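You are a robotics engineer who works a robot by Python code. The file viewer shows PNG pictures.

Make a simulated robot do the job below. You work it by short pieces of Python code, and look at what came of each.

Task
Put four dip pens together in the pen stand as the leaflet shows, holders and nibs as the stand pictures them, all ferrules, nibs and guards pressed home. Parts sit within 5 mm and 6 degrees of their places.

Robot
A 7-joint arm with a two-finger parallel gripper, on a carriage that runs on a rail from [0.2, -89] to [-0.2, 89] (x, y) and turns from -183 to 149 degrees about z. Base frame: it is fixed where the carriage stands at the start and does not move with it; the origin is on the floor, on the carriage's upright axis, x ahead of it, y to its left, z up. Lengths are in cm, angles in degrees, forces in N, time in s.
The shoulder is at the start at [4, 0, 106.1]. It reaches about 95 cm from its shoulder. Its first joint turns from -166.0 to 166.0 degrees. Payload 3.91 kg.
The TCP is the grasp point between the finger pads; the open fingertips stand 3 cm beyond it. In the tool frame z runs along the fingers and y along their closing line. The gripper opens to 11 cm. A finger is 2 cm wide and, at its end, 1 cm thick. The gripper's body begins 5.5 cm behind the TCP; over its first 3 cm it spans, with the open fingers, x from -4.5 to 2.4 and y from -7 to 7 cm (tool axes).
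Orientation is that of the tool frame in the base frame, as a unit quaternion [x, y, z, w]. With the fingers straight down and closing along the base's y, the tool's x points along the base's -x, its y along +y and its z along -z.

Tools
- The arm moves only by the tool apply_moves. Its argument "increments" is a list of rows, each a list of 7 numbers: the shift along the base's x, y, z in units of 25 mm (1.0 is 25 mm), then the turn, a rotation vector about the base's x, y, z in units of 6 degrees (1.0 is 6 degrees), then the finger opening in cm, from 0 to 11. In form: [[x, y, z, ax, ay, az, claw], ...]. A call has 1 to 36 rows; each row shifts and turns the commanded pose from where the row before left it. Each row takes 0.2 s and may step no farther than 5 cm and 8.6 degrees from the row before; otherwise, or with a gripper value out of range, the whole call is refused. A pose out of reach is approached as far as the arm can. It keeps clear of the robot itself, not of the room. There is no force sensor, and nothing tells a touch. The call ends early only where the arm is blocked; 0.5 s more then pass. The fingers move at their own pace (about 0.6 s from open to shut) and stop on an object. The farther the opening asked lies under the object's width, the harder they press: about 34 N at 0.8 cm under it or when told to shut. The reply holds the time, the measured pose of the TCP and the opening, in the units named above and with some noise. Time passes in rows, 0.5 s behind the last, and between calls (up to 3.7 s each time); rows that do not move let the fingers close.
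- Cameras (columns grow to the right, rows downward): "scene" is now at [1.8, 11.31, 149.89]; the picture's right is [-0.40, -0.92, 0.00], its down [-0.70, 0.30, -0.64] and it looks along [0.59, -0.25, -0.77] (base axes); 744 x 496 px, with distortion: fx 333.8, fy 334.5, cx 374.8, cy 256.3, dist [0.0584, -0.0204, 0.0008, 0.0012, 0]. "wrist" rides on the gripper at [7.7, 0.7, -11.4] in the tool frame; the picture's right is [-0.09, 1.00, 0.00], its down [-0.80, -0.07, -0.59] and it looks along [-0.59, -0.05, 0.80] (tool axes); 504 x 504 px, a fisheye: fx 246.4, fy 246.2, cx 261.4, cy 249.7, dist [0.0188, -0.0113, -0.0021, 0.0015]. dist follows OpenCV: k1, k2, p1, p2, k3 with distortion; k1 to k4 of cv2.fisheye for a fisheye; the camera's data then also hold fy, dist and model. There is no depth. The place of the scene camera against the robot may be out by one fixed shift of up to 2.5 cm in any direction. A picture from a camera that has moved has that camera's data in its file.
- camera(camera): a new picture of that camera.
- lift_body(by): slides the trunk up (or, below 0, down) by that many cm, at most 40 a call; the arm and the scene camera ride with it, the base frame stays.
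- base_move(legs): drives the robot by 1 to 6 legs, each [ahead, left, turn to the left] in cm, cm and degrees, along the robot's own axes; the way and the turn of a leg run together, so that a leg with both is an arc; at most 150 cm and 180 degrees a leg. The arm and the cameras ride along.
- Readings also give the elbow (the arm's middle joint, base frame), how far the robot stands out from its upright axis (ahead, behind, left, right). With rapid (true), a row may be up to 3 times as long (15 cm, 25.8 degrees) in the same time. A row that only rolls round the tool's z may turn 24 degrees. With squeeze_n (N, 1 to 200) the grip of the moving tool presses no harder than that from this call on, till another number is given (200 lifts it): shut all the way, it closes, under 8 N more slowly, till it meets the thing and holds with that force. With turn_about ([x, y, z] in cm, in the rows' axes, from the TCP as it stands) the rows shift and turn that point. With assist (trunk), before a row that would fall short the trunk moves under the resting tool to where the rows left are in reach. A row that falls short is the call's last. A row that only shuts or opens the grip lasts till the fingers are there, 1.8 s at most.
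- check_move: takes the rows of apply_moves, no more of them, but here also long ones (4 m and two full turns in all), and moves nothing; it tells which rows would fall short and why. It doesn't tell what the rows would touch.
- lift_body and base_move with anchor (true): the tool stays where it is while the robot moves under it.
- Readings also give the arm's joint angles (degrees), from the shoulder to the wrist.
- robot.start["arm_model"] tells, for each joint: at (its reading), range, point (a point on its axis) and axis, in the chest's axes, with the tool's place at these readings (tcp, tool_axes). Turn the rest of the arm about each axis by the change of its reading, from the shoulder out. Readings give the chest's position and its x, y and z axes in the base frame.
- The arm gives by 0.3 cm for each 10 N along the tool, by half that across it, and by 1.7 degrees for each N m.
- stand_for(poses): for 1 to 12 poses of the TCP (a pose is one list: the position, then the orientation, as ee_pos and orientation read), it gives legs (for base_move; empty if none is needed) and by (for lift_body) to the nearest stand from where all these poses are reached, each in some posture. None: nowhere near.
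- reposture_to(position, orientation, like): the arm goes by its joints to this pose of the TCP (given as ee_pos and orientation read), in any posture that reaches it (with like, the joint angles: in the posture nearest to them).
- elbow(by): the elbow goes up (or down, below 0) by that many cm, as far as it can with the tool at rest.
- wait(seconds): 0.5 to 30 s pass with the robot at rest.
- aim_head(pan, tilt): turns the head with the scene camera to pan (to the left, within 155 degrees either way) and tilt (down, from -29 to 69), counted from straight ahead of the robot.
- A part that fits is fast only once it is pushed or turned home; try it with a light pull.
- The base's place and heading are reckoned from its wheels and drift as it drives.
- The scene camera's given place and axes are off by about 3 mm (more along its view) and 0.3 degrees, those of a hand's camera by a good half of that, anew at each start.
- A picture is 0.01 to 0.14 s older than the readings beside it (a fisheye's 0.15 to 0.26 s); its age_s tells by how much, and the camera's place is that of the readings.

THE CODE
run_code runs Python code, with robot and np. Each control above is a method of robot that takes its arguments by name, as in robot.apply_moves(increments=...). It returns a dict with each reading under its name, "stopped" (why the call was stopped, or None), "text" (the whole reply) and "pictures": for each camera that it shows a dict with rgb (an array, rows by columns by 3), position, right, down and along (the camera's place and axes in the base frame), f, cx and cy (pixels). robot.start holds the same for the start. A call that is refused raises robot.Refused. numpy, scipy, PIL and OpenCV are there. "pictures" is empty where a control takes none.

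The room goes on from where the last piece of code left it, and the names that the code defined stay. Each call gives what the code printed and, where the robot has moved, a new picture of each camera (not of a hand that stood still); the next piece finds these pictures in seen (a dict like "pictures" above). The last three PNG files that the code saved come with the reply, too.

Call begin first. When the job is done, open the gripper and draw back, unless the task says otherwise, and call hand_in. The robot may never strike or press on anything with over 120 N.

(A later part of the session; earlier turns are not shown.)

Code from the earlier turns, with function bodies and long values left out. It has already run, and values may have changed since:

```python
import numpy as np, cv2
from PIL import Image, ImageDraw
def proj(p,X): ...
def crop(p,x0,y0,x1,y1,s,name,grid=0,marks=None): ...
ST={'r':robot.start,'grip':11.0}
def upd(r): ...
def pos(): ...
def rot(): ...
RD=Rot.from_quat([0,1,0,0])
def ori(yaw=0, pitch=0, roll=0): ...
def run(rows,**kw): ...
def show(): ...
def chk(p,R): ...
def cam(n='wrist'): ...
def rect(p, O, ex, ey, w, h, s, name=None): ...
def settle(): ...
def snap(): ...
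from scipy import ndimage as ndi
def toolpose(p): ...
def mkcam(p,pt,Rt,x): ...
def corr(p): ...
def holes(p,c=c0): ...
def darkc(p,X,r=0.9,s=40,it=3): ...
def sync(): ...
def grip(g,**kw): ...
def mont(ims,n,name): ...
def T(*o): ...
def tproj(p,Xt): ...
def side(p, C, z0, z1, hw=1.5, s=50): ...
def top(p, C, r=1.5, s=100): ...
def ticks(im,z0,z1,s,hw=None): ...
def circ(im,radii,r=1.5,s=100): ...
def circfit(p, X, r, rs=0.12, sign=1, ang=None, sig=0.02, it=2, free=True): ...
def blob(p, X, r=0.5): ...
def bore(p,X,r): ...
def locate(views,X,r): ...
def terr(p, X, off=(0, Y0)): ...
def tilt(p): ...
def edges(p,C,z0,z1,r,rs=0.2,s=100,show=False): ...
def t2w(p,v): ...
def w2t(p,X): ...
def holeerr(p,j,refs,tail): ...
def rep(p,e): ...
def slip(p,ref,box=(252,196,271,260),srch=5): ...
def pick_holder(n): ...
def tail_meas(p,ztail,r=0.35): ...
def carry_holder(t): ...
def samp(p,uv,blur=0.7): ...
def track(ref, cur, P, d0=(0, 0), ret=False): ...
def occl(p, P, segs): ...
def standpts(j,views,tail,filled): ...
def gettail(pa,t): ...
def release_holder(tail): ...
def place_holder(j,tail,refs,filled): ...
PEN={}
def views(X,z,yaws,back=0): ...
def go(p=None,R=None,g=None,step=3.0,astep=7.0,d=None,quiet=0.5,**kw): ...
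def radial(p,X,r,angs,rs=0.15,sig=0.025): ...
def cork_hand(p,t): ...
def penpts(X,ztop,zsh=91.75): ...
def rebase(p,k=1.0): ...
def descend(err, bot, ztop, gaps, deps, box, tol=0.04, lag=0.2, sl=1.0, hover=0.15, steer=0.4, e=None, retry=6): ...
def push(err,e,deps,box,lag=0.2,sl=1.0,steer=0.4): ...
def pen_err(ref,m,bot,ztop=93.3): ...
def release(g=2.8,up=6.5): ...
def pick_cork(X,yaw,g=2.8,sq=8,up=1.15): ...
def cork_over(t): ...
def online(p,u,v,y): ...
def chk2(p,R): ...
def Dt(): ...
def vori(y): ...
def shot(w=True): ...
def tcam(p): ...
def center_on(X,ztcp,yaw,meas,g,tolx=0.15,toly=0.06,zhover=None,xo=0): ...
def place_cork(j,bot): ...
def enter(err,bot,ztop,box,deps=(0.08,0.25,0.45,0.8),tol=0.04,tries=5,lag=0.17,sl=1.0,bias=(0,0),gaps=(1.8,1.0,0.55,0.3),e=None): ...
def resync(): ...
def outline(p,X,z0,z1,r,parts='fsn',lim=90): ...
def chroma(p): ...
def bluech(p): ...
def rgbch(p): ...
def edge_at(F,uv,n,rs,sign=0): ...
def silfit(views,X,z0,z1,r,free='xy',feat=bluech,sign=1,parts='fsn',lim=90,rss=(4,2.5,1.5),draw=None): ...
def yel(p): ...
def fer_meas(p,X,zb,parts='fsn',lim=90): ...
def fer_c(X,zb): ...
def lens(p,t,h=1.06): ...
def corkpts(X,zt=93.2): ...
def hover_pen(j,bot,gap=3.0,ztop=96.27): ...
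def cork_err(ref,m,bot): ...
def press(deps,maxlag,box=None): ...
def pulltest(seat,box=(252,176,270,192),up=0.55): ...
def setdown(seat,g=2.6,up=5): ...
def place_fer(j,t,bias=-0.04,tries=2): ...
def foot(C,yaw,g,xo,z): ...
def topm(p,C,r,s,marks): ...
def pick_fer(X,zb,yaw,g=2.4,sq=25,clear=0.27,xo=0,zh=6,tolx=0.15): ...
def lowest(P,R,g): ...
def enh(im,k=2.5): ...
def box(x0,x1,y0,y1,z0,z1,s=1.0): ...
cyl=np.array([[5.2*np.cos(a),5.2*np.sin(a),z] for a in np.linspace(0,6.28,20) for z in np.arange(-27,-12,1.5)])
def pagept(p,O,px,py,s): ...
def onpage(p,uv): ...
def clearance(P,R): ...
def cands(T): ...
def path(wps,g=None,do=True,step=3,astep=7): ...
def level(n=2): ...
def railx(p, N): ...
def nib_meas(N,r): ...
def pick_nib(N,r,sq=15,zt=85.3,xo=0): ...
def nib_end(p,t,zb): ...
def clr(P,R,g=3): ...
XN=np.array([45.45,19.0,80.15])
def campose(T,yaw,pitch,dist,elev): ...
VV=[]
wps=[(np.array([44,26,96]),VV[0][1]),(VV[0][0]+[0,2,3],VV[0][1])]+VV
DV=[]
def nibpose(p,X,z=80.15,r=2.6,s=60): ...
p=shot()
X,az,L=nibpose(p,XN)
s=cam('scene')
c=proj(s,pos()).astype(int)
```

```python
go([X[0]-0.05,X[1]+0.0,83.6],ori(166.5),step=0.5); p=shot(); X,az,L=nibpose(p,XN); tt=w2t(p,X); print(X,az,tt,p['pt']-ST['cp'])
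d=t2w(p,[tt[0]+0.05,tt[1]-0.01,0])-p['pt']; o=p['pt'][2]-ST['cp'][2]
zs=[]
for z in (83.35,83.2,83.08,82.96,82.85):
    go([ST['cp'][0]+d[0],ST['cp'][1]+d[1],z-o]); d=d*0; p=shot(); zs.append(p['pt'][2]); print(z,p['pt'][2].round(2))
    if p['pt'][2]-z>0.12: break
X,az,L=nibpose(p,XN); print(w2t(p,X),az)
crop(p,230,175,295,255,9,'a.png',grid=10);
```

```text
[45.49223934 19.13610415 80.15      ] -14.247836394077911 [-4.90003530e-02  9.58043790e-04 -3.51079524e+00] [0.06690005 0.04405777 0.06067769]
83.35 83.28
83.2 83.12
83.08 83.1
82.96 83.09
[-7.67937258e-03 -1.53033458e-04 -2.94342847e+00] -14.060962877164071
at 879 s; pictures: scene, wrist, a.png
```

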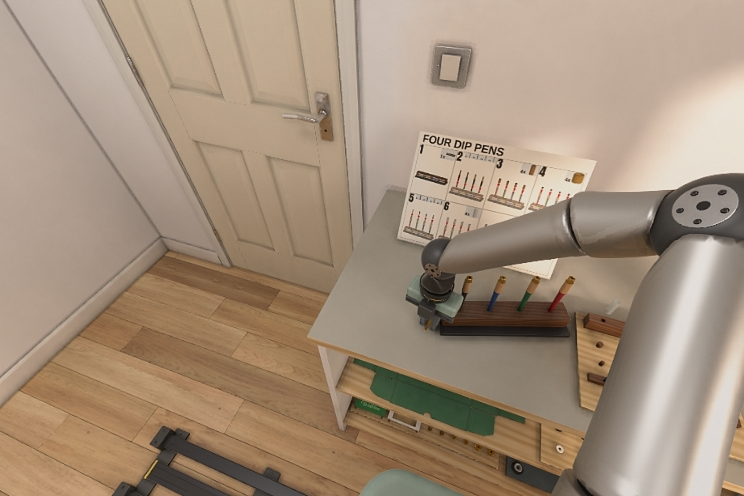

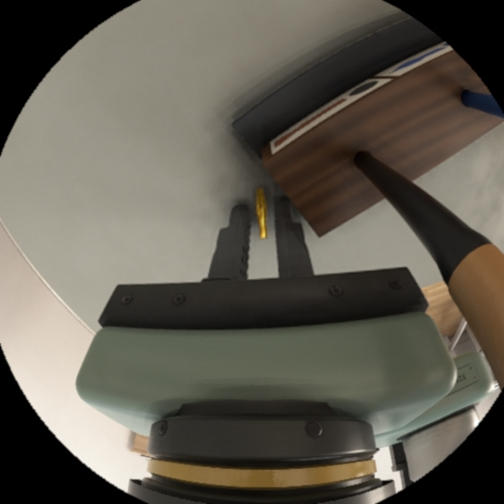

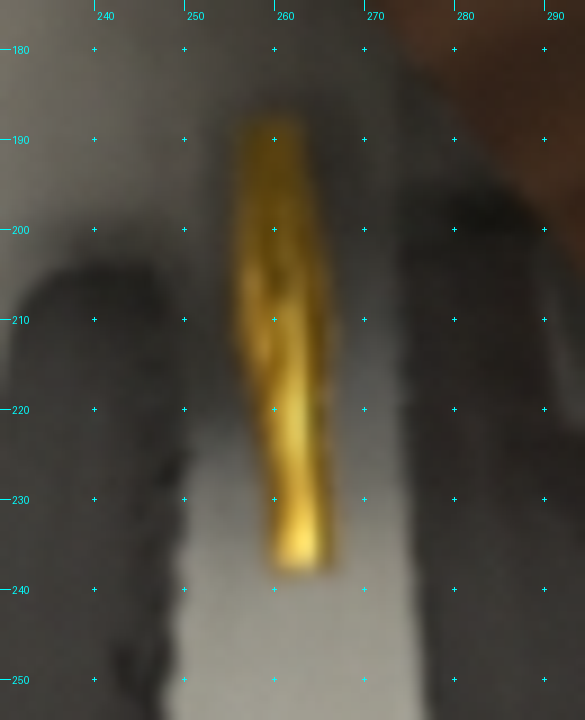

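```python
go(d=[0,0,0.2]); p=shot(); print(p['pt'][2]); S=[p]
print(grip(0.9,squeeze_n=6)); print(grip(0.42)); p=shot(); S.append(p); print(ST['r']['gripper_width'])
go(d=[0,0,0.45],step=0.15); p=shot(); S.append(p); print(ST['r']['gripper_width'],p['pt'][2])
for k in range(2):
    upd(robot.wait(seconds=5)); p=shot(False); S.append(p); print(ST['r']['gripper_width'])
mont([crop(q,247,180,275,245,10,None,grid=10) for q in S],5,'a.png')
```

```text
83.17674287562002
1.02
0.41
1.89
0.51 83.67208519630269
0.51
0.51
at 893 s; pictures: scene, wrist, a.png
```

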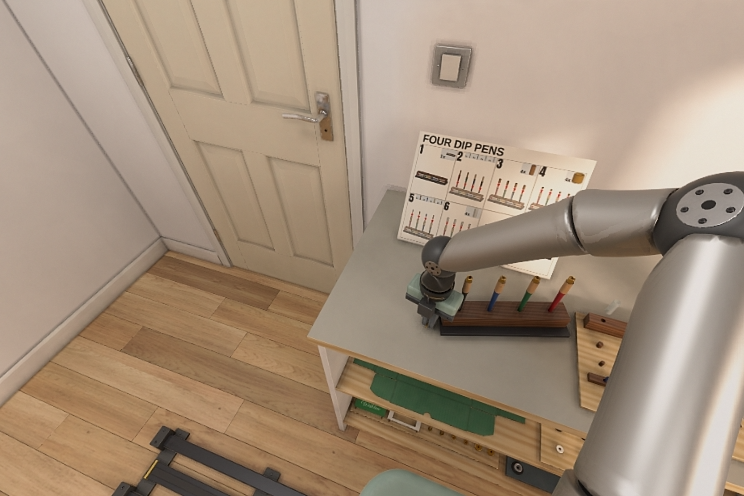

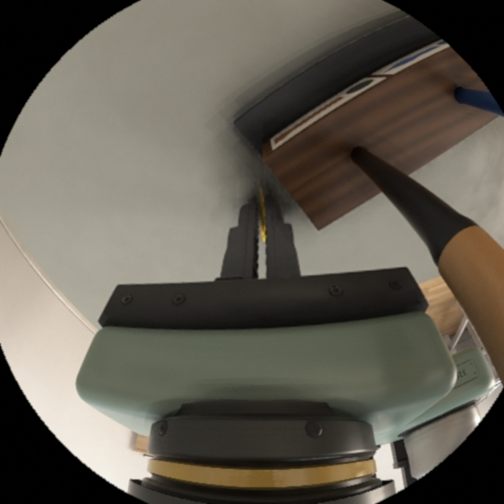

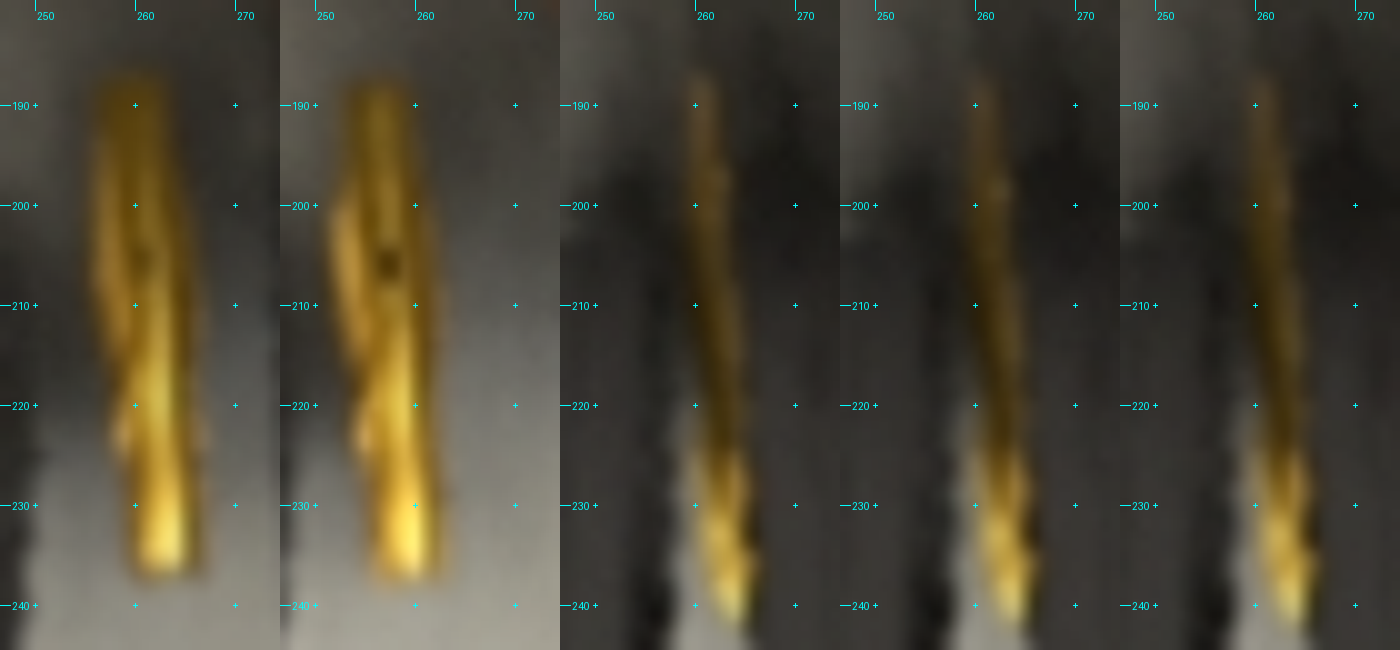

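```python
go(d=[0,0,0.6],step=0.2); p=shot(); print(ST['r']['gripper_width'],p['pt'][2])
mont([crop(q,247,175,275,250,10,None,grid=10) for q in (S[-1],p)],2,'a.png')
s=cam('scene'); c=proj(s,pos()).astype(int); crop(s,c[0]-25,c[1]-15,c[0]+25,c[1]+25,16,'b.png');
```

```text
0.51 84.11426205537418
at 895 s; pictures: scene, wrist, a.png, b.png
```

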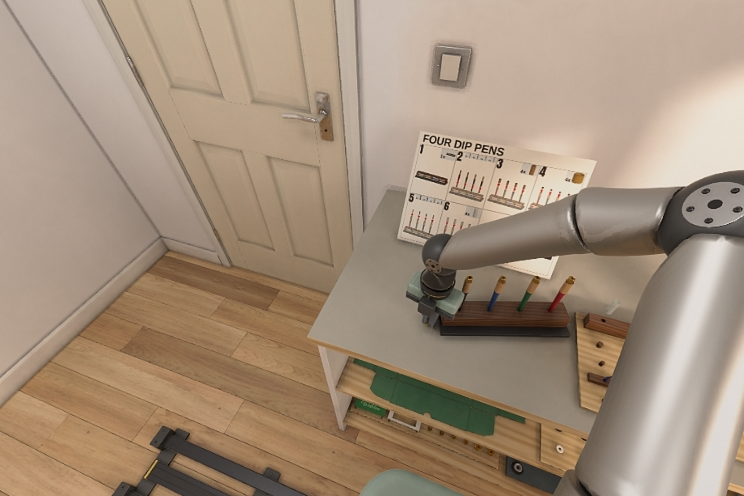

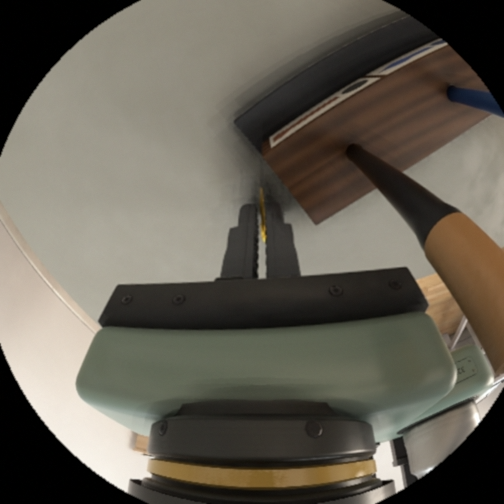

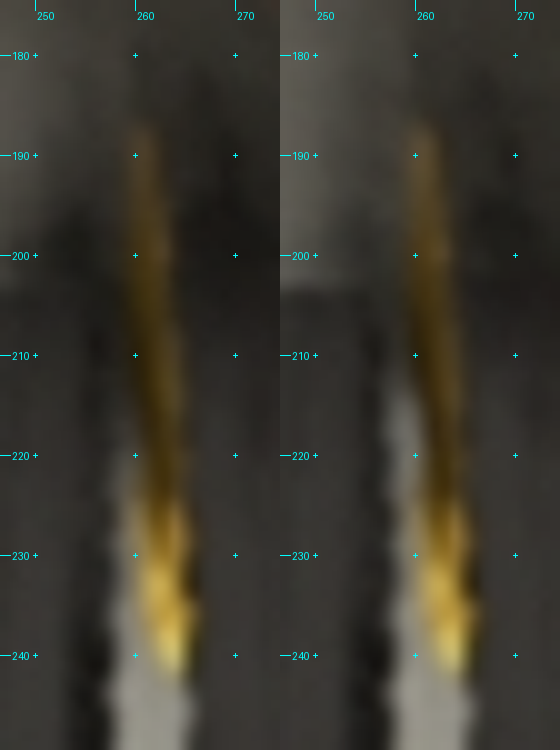

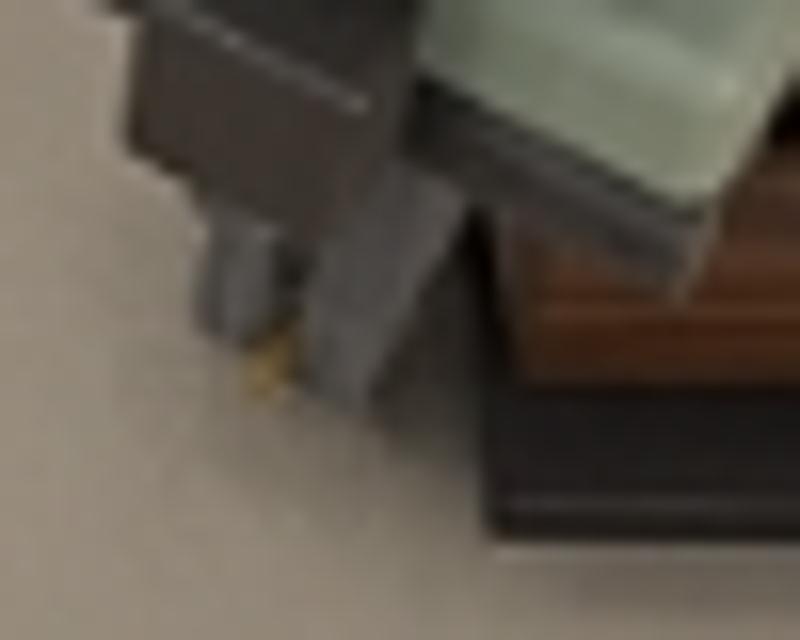

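```python
go(d=[0,3,0],step=0.7); go([43,28,ST['cp'][2]],step=1.0); p=shot(); print(ST['r']['gripper_width'],slip(p,S[-1],(257,185,268,244)))
upd(robot.wait(seconds=10)); p2=shot(); print(ST['r']['gripper_width'],slip(p2,p,(257,185,268,244)))
o=p2['pt'][2]-ST['cp'][2]
go([43,28,83.3-o],step=0.3); p3=shot(); print(p3['pt'][2])
grip(3,squeeze_n=200); p4=shot(); go(d=[0,0,3],step=1); p5=shot(); print(nibpose(p5,[43,28]))
mont([crop(q,243,170,279,250,7,None,grid=10) for q in (p,p2,p3,p4,p5)],5,'a.png')
```

```text
0.51 (0.0, 0.6, 0.89)
0.51 (0.0, 0.0, 1.0)
83.31426425332967
(array([42.92453664, 27.71665635, 80.15      ]), np.float64(-17.480728068545027), np.float64(3.8000910746294405))
at 913 s; pictures: scene, wrist, a.png
```

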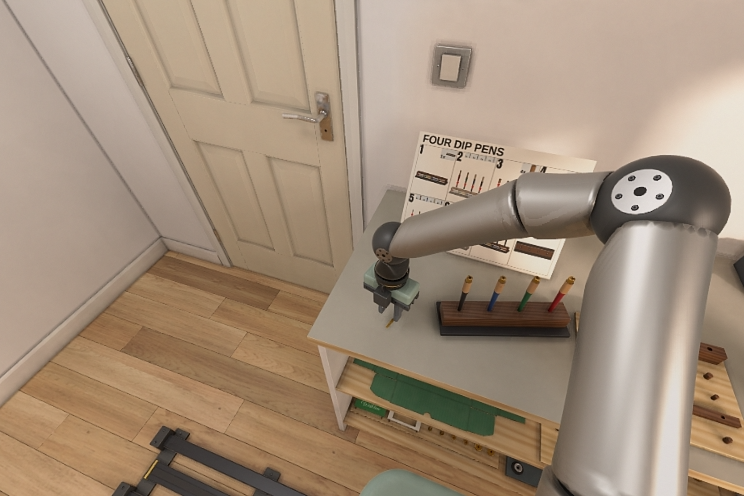

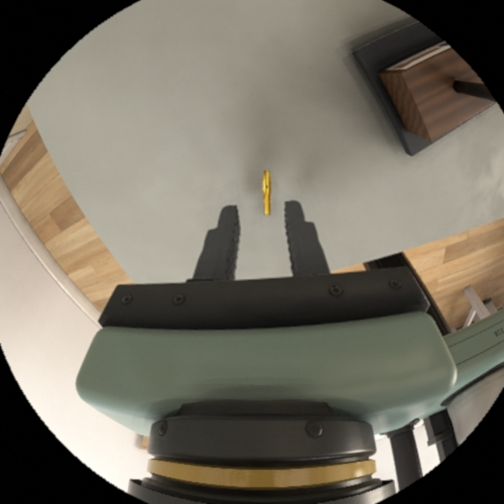

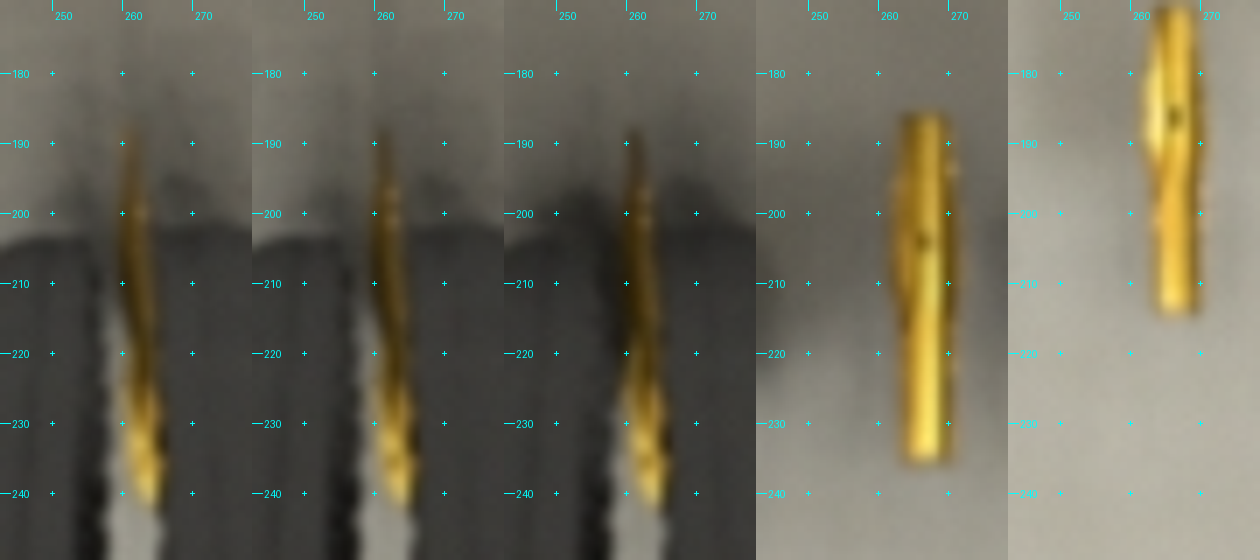

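```python
upd(robot.aim_head(pan=-15,tilt=50))
go([42,30,104]); go([44,20,108],ori(90)); go([44,-23.6,104],ori(0),g=2.5); show()
NS=np.array([44.14,-23.64,81.8])
go([44.14,-23.64,89]); A=level(); go([44.14,-23.9,89],ori(90)); B=level()
go([44.14,-23.9,86.2],step=1); C=shot()
mont([circ(top(q,NS,1.5),[0.3],1.5) for q in (A,B,C)],3,'b.png')
mont([ticks(side(q,NS,80,86,s=130,hw=1.2)[0],80,86,130) for q in (A,B,C)],3,'a.png')
for q in (A,B,C): print(railx(q,NS))
```

```text
t 922.1 pos [43.88, -23.59, 103.98] q [-0.001, 1.0, 0.004, -0.004] w 2.49 J [55.9, 19.0, 30.4, 107.2, -11.1, 57.3, -20.8] elb [13.95, -11.45, 141.54] chest [-0.05, 0.02, 106.22]
tilt [ 0.01 -0.03]
tilt [0.09 0.17]
(np.float64(44.17557864775774), np.float64(1.9049611087501481))
(np.float64(44.15006867195207), np.float64(1.5467366832819933))
(np.float64(43.92560397218568), np.float64(1.5601002245605056))
at 933 s; pictures: scene, wrist, b.png, a.png
```

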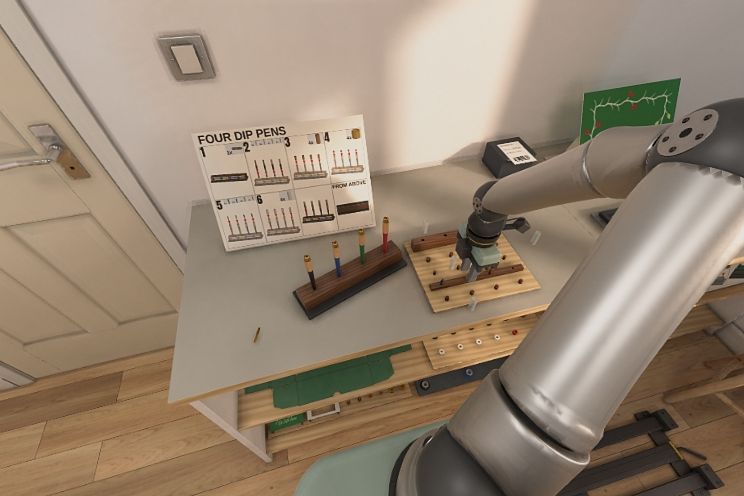

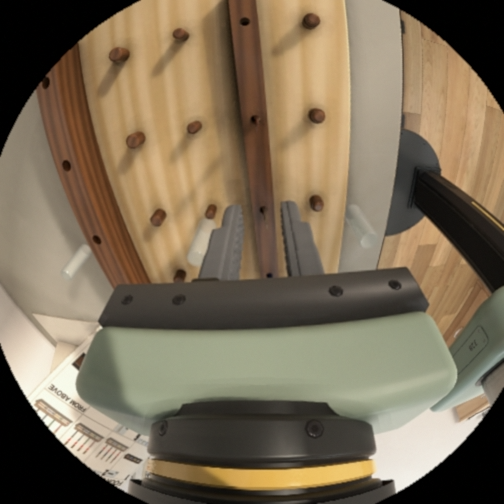

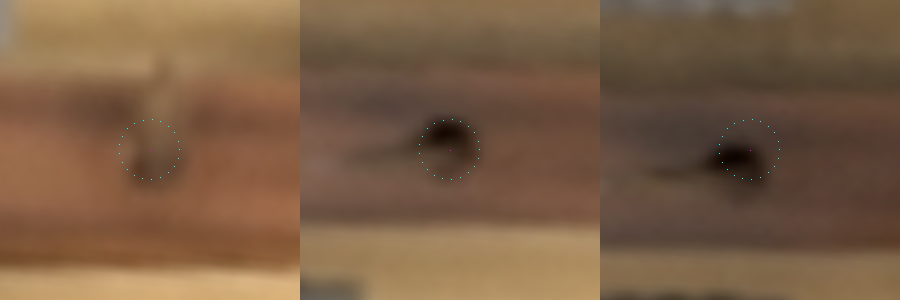

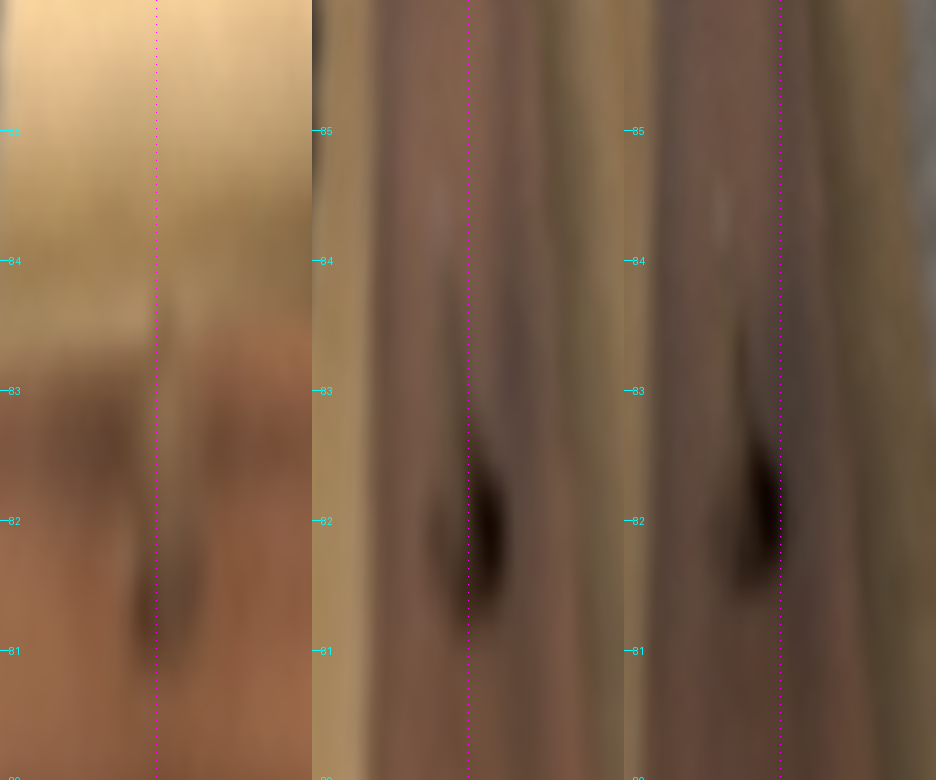

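```python
def nib_meas2(N):
    def f(p):
        x,w=railx(p,N); x,w=railx(p,[x,N[1],0]); s=60
        im=top(p,[x+0.15,N[1],81.8],0.6,s).astype(float).mean(2); im=ndi.gaussian_filter(im,2); band=im[int(0.5*s):int(0.7*s)].mean(0)
        wv=np.clip(np.median(band)*0.5+band.min()*0.5-band,0,None); y=N[1]+0.6-((wv*np.arange(len(wv))).sum()/wv.sum()+.5)/s
        print('   rail',round(x,3),round(w,2),'y',round(y,3)); return np.array([x,y,81.8])
    return f
NS=np.array([44.1,-23.66,81.8]); fm=nib_meas2(NS)
for q in (B,C): fm(q)
pb,t=center_on(NS,84.98,90,fm,2.0,zhover=86.5,toly=0.05,xo=-0.15,tolx=0.12)
print('shut',grip(0,squeeze_n=8)); pg=shot(); print(ST['r']['gripper_width']); upd(robot.wait(seconds=2)); print(ST['r']['gripper_width'])
mont([crop(q,240,180,284,250,9,None,grid=10,marks=proj(tcam(q),[t,t+[0,0,-1]])) for q in (pb,pg)],2,'a.png')
```

```text
rail 44.149 1.55 y -23.609
   rail 43.912 1.58 y -23.488
   rail 44.127 1.56 y -23.509
   rail 44.021 1.58 y -23.509
feature in tool [-0.179  0.022 -3.445] z 85.25 [-0.05  0.22]
   rail 43.992 1.56 y -23.616
feature in tool [-0.262 -0.072 -3.019] z 84.82 [0.05 0.11]
   rail 43.943 1.59 y -23.637
feature in tool [-0.122 -0.004 -3.159] z 84.96 [0.06 0.26]
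shut 0.22
0.24
0.24
at 941 s; pictures: scene, wrist, a.png
```

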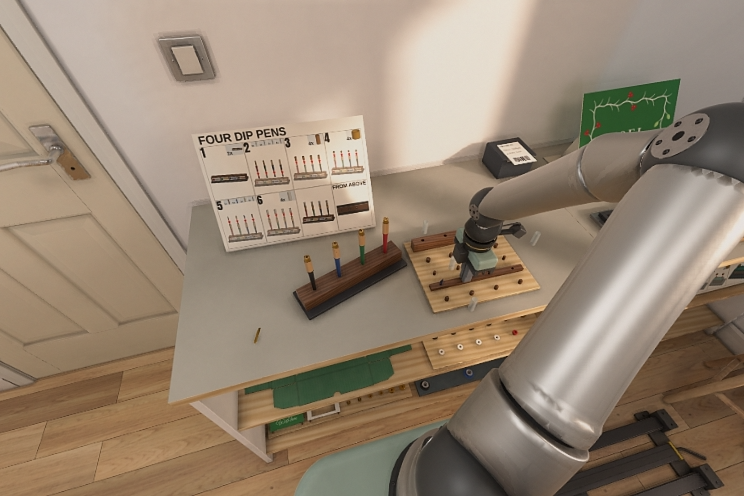

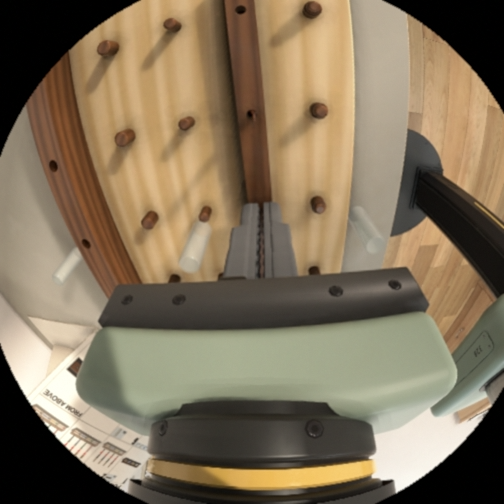

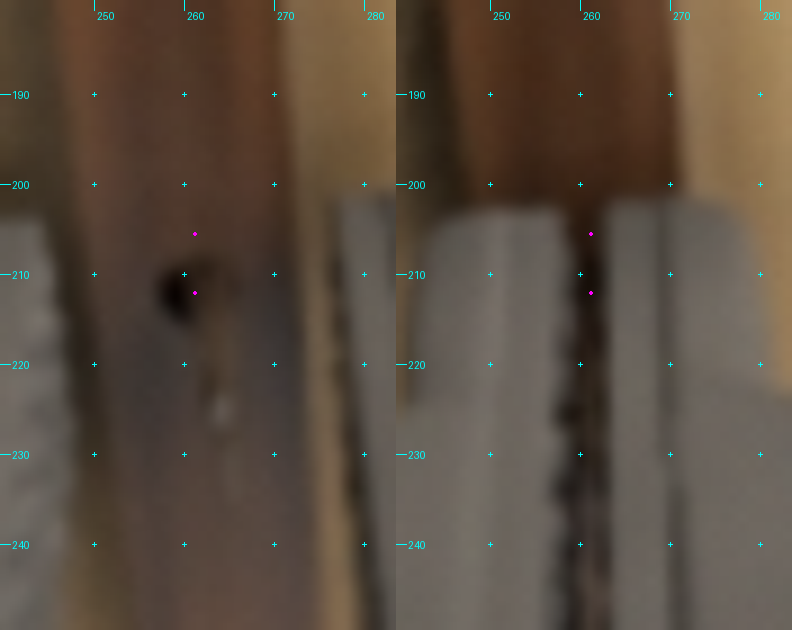

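```python
go(d=[-0.07,0,0.5],step=0.17); S=[shot()]; ws=[ST['r']['gripper_width']]
for k in range(4):
    upd(robot.wait(seconds=5)); ws.append(ST['r']['gripper_width'])
S.append(shot(False)); print(ws)
go(d=[0,0,1.0],step=0.25); S.append(shot()); print(ST['r']['gripper_width'])
def gain(q,k=2.0): return np.clip(q['rgb'].astype(float)*k,0,255).astype(np.uint8)
mont([crop(gain(q),245,180,277,245,12,None,grid=10,marks=proj(tcam(q),[t+[0,0,-1]])) for q in S],3,'a.png')
```

```text
[0.24, 0.24, 0.24, 0.24, 0.24]
0.25
at 964 s; pictures: scene, wrist, a.png
```

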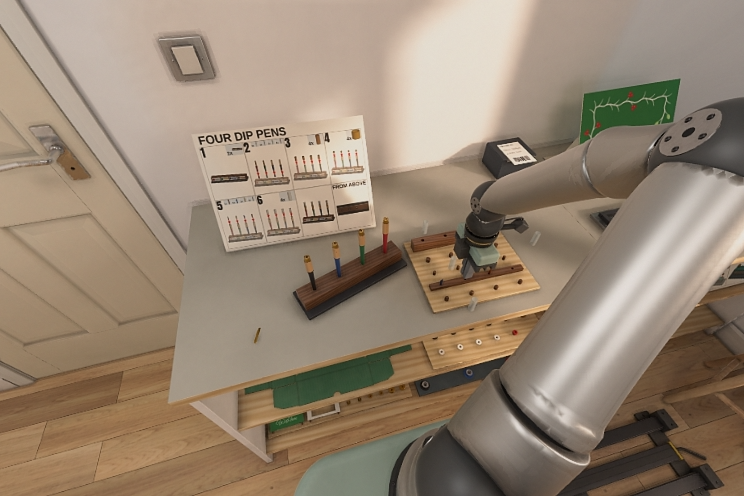

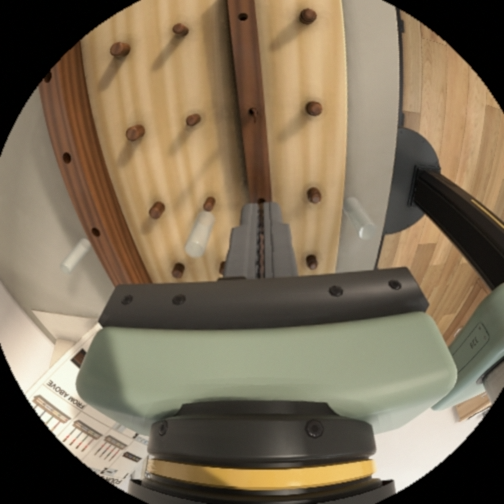

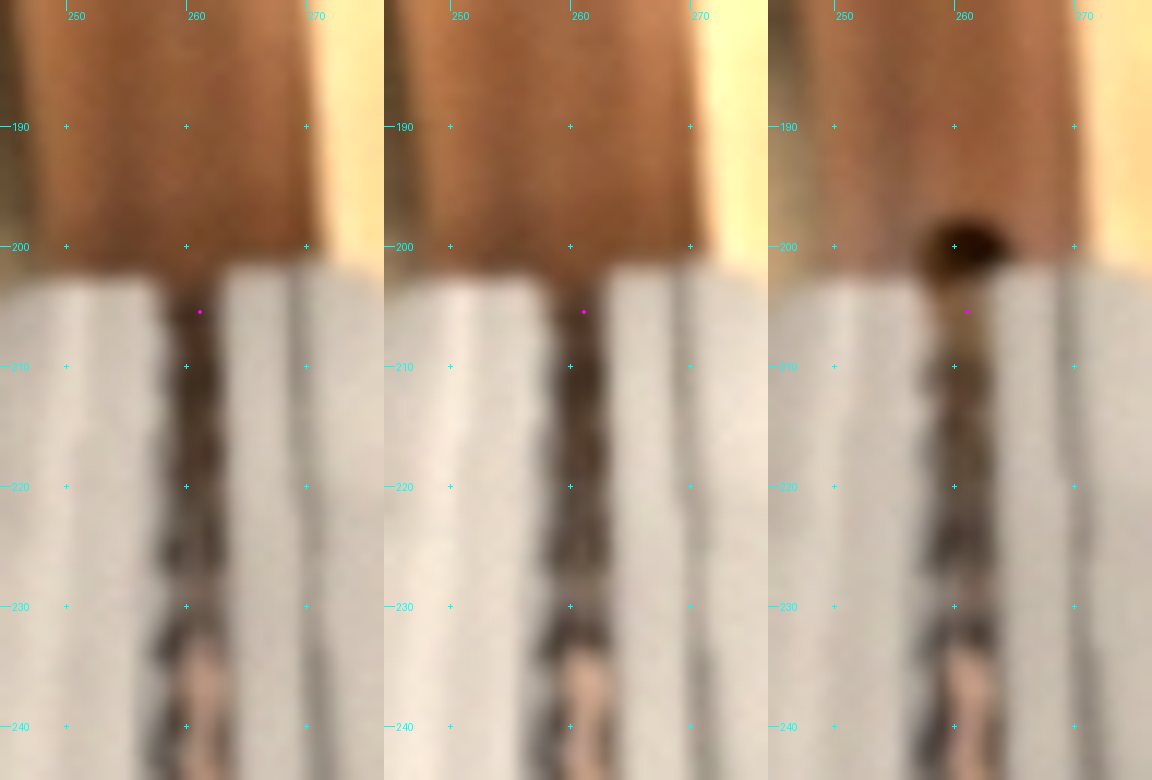

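```python
def rail_t(p,y):
    x,w=railx(p,[44.0,y,0]); x,w=railx(p,[x,y,0]); return w2t(p,[x,y,81.8])[1]
for dy in (-1.8,-3,-4.5):
    print(dy,[round(rail_t(q,NS[1]+dy),3) for q in (pb,pg,S[0],S[2])])
TN=t.copy(); PLN=S[2]
go(d=[0,0,4],step=1); a=shot(); print(ST['r']['gripper_width'])
go([44,-22,95],ori(10),step=2,astep=5); b=shot(); print(ST['r']['gripper_width'])
go([44,-20,97],ori(-71),step=2,astep=5); c=shot(); print(ST['r']['gripper_width'])
mont([crop(gain(q,1.5),245,185,277,245,12,None,grid=10,marks=proj(tcam(q),[t+[0,-0.1,-1]])) for q in (a,b,c)],3,'a.png')
```

```text
-1.8 [np.float64(0.019), np.float64(-0.041), np.float64(-0.018), np.float64(-0.026)]
-3 [np.float64(0.029), np.float64(-0.029), np.float64(-0.012), np.float64(-0.019)]
-4.5 [np.float64(0.029), np.float64(-0.018), np.float64(-0.001), np.float64(-0.015)]
0.23
0.23
0.23
at 974 s; pictures: scene, wrist, a.png
```

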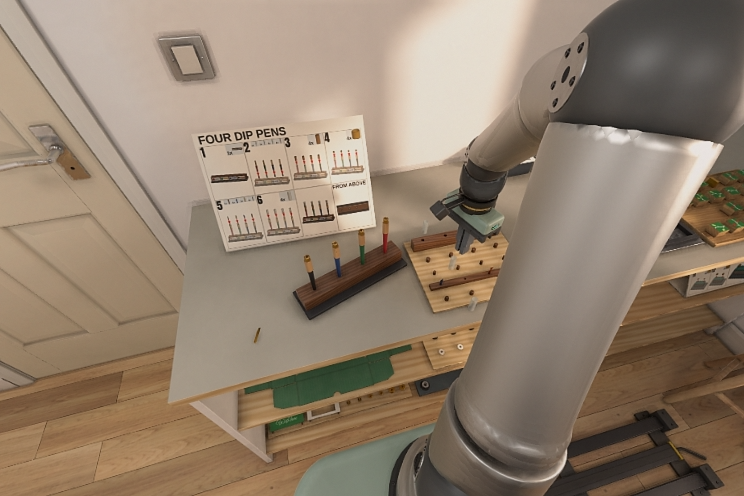

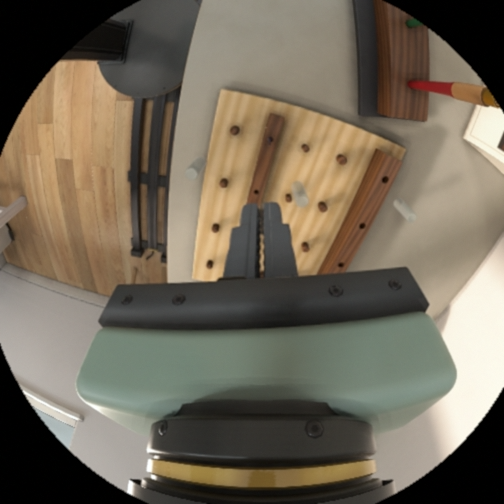

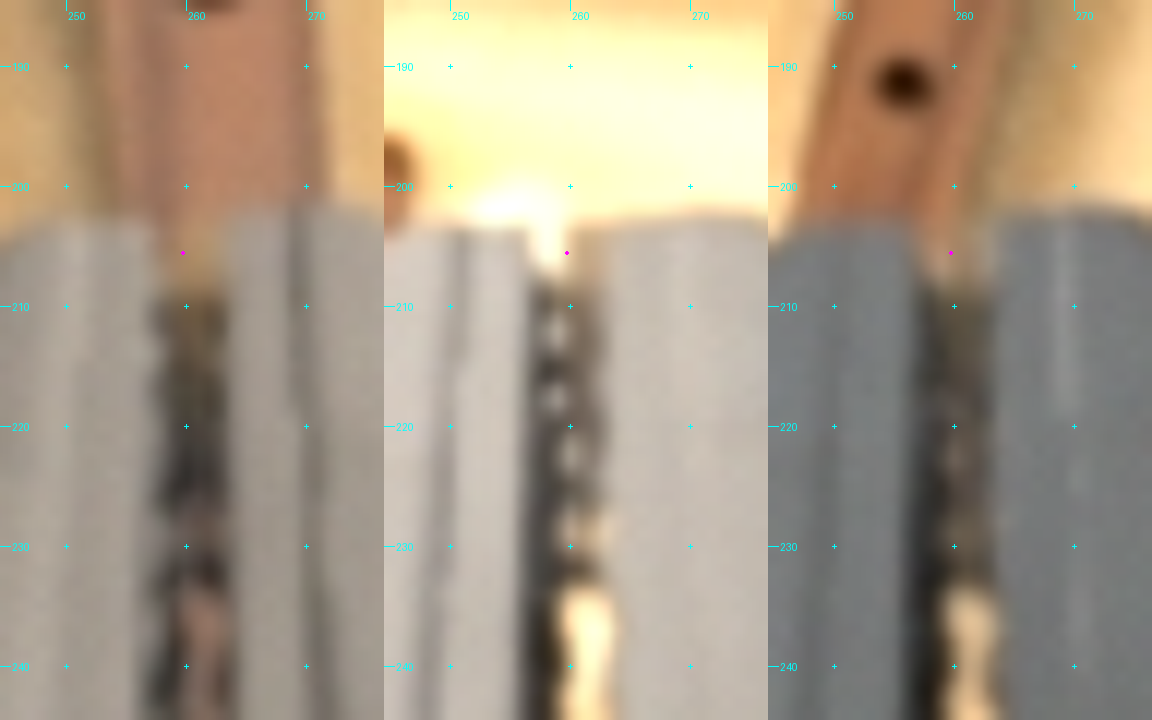

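```python
def corkpts(X,zt=93.2,yaw=19):
    P=[]; zsh=91.8
    for a in np.radians(np.arange(yaw+180-80,yaw+180+81,8)):
        u=np.array([np.cos(a),np.sin(a),0])
        for z in np.arange(zsh,zt,0.12): P.append([X[0],X[1],z]+u*0.72)
        for z in np.arange(zsh-2.8,zsh,0.15): P.append([X[0],X[1],z]+u*(0.67-(zsh-z)*0.04))
    u=np.array([-np.sin(np.radians(yaw)),np.cos(np.radians(yaw)),0])
    for s in (-1,1):
        for z in np.arange(zsh-2.5,zt,0.15):
            r0=0.72 if z>zsh else 0.67-(zsh-z)*0.04
            for r in (r0-0.02,r0+0.04,r0+0.1): P.append([X[0],X[1],z]+u*s*r)
    return np.array(P)
def hover_pen(j,bot,gap=3.0,ztop=96.27,yaw=19):
    off=ori(yaw).apply(RD.inv().apply([bot[0],bot[1],0])); xy=PEN[j][:2]-off[:2]
    go([xy[0],xy[1],ST['cp'][2]],vori(yaw),step=2); go([xy[0],xy[1],ztop-bot[2]+gap],step=1.5); ref=shot(); rebase(ref,0.7); return ref
def socket_ref(j,bot,yaw):
    r1=hover_pen(j,bot,3.0,yaw=yaw); m1=bore(r1,PEN[j],0.28); e=m1[0]-t2w(r1,bot)
    go(d=[e[0]*.8,e[1]*.8,-1.1],step=1); ref=shot(); m2=bore(ref,PEN[j],0.28)
    m1c=m1[0]+track(r1,ref,corkpts(m1[0],yaw=yaw)); print('socket',(m1[0]-PEN[j]).round(2),(m2[0]-PEN[j]).round(2),'r',round(m1[1],2),round(m2[1],2),'agree',(m2[0]-m1c).round(3),'w',ST['r']['gripper_width'])
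    m=(m2[0]+m1c)/2
    a=[np.array(crop(q,243,165,279,240,6,None,marks=proj(q,[mm,t2w(q,bot)])).resize((216,400))) for q,mm in ((r1,m1[0]),(ref,m))]
    Image.fromarray(np.hstack(a+[circ(top(q,mm,1.0,200),[0.28,0.45,0.58],1.0,200) for q,mm in ((r1,m1[0]),(ref,m))])).save('b.png')
    P=corkpts(m,yaw=yaw)
    return ref,m,(lambda p: m+track(ref,p,P)-t2w(p,bot))
bot=np.array([-0.12,-0.08,-4.16])
go([46,-18,104],step=2); level()
ref,m,err=socket_ref(3,bot,-71); print(err(ref))
```

```text
tilt [-0.08  0.07]
socket [-0.02 -0.06  0.  ] [-0.05 -0.12  0.  ] r 0.27 0.26 agree [-0.016  0.001  0.   ] w 0.23
[-0.02169894 -0.08263799 -2.02795153]
at 982 s; pictures: scene, wrist, b.png
```

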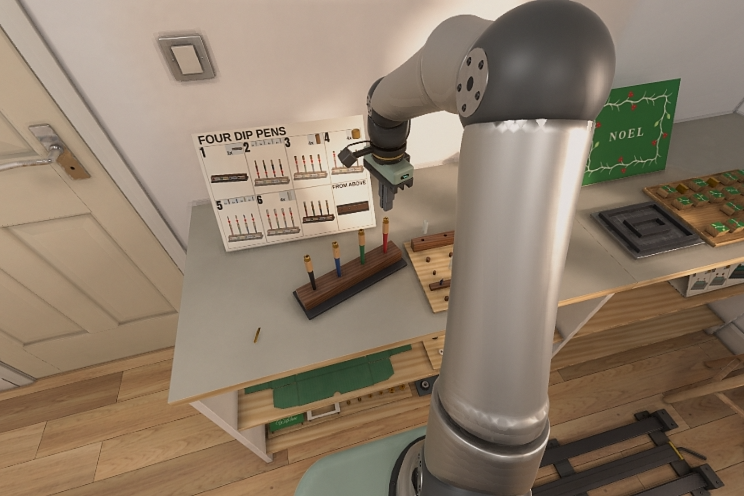

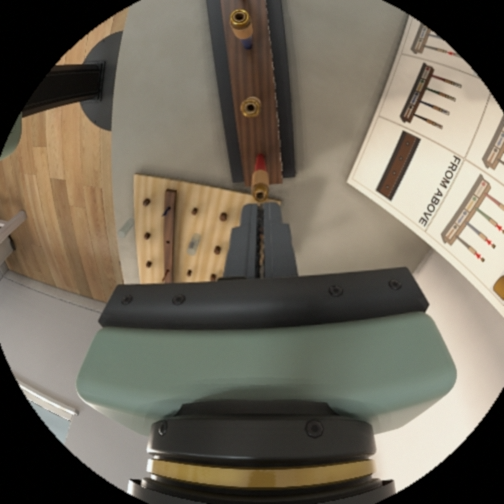

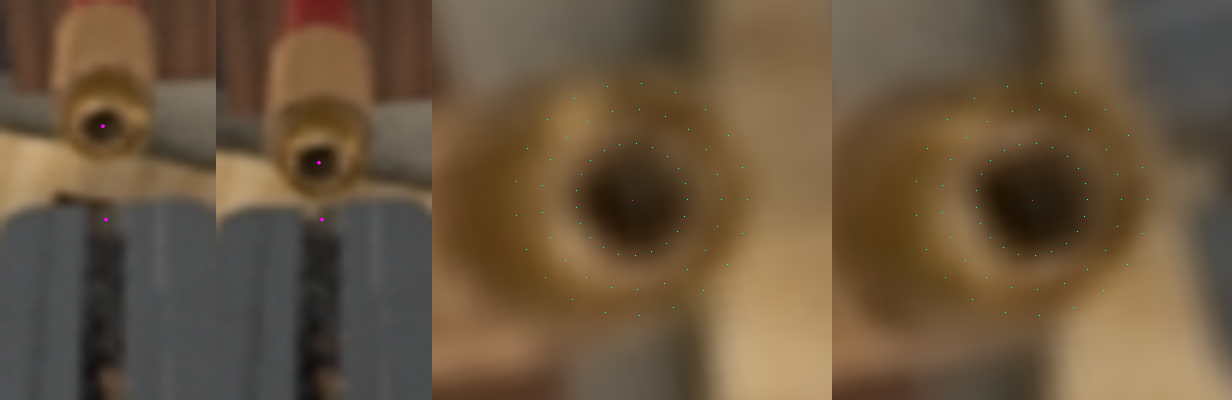

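```python
NB=(256,210,266,238)
p,ok=enter(err,bot,96.27,NB,deps=(0.08,0.22,0.38,0.55),tries=1,sl=99,e=err(ref),gaps=(1.1,0.6,0.3),lag=0.17,tol=0.035); print(ok)
mont([crop(gain(q,1.6),243,175,279,245,10,None,grid=10) for q in (ref,ST['pref'],p)],3,'a.png')
```

```text
gap 1.06 cmd [55.81 -6.12] err [ 0.067 -0.005]
gap 0.46 cmd [55.84 -6.12] err [-0.03   0.085]
gap 0.31 cmd [55.83 -6.09] err [0.07  0.018]
gap 0.10 cmd [55.85 -6.08] err [-0.053 -0.053]
gap 0.30 cmd [55.85 -6.09] err [-0.05  -0.056]
gap 0.29 cmd [55.83 -6.1 ] err [-0.042 -0.075]
gap 0.29 cmd [55.82 -6.13] err [-0.045 -0.083]
gap 0.15 cmd [55.79 -6.17] err [0.077 0.007]
gap 0.24 cmd [55.81 -6.17] err [0.068 0.01 ]
gap 0.22 cmd [55.83 -6.18] err [-0.012  0.009]
dep 0.08 real 0.16 lag -0.08 err [0.044 0.016] slip (0.0, 0.2, 0.99) xy [-0.09  0.05] w 0.23
dep 0.22 real 0.29 lag -0.07 err [0.026 0.023] slip (0.0, 0.2, 0.99) xy [-0.13  0.03] w 0.23
dep 0.38 real 0.37 lag 0.01 err [ 0.031 -0.008] slip (0.0, 0.2, 0.99) xy [-0.02  0.  ] w 0.23
dep 0.55 real 0.52 lag 0.03 err [0.029 0.015] slip (0.0, 0.2, 0.99) xy [-0.15  0.12] w 0.23
True
at 996 s; pictures: scene, wrist, a.png
```

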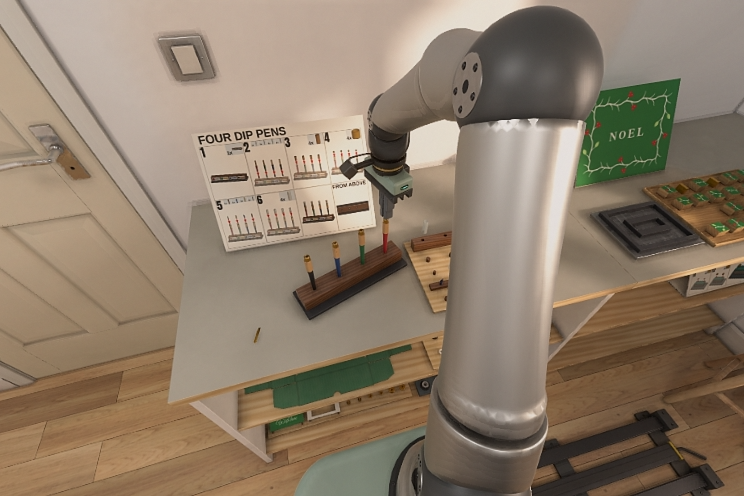

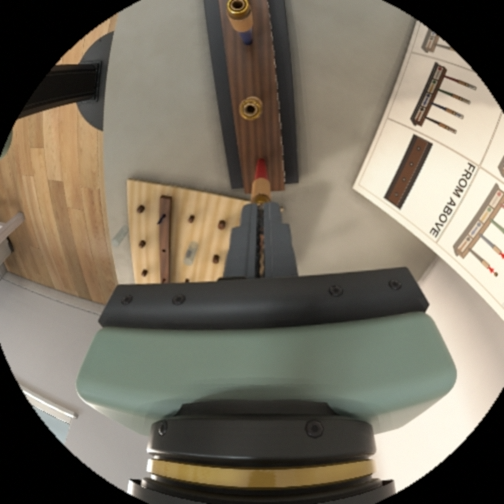

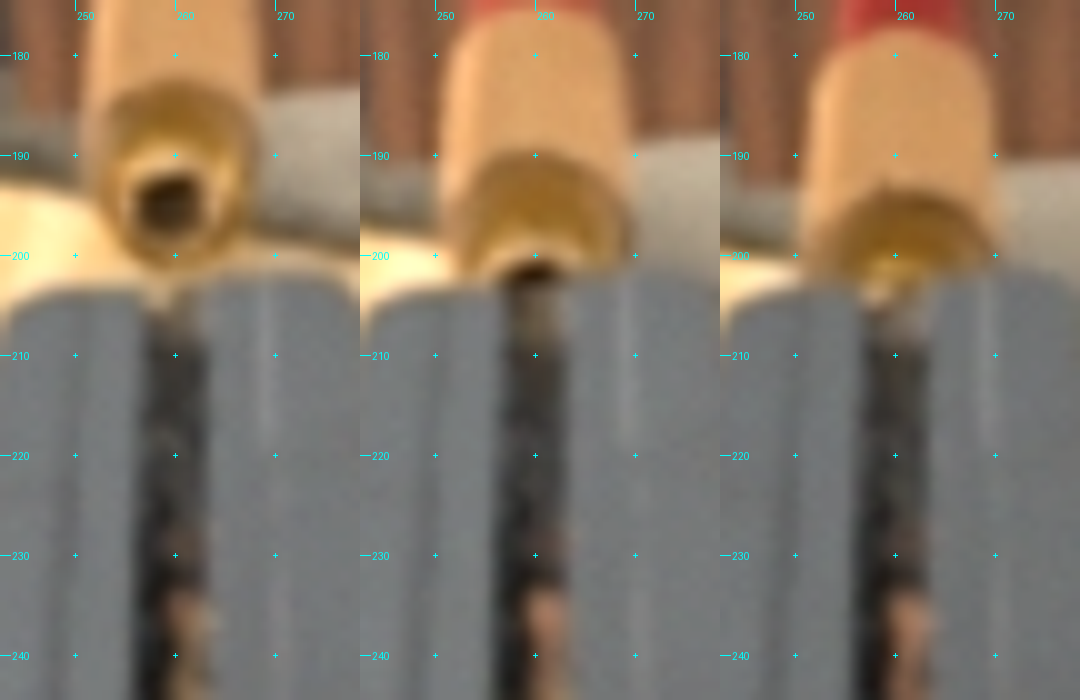

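```python
import inspect
grip(0,squeeze_n=20)
P=press((0.7,0.85,1.0,1.12,1.25,1.38),0.33)
Image.fromarray(np.hstack([np.array(crop(q,231,150,291,260,5,None)) for q in (P[0],P[-1])])).save('a.png')
```

```text
dep 0.70 real 0.81 lag -0.11 xy [-0.1   0.05] [0.13 0.04] w 0.23
dep 0.85 real 0.88 lag -0.03 xy [-0.05  0.03] [0.32 0.06] w 0.23
dep 1.00 real 0.96 lag 0.04 xy [-0.11  0.03] [0.3  0.01] w 0.23
dep 1.12 real 1.08 lag 0.04 xy [-0.07  0.15] [0.28 0.05] w 0.19
dep 1.25 real 1.09 lag 0.16 xy [-0.05  0.16] [0.34 0.06] w 0.19
dep 1.38 real 1.09 lag 0.29 xy [-0.05  0.16] [0.34 0.06] w 0.19
at 1003 s; pictures: scene, wrist, a.png
```

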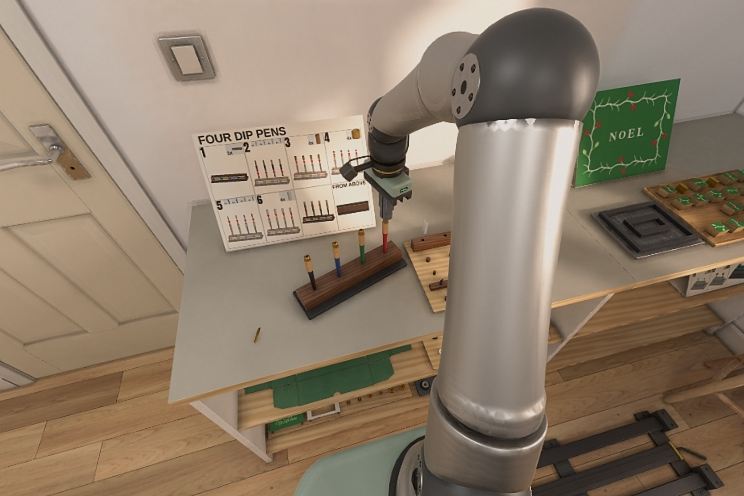

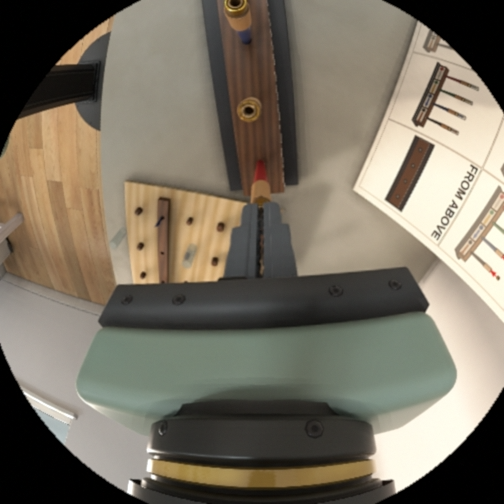

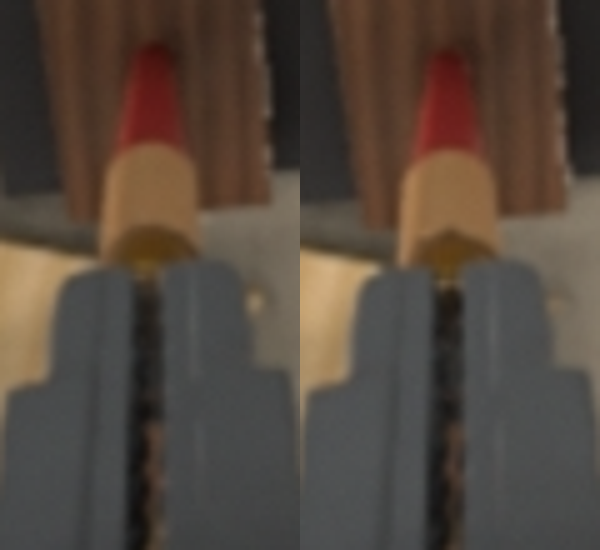

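```python
a,b,s=pulltest(1.09,(252,170,270,188))
Image.fromarray(np.hstack([np.array(crop(q,231,150,291,230,6,None)) for q in (a,b)])).save('a.png')
print(ST['r']['gripper_width'])
```

```text
pull: rose 0.33 shift of holder in picture (0.2, -0.4, 0.99)
0.19
at 1005 s; pictures: scene, wrist, a.png
```

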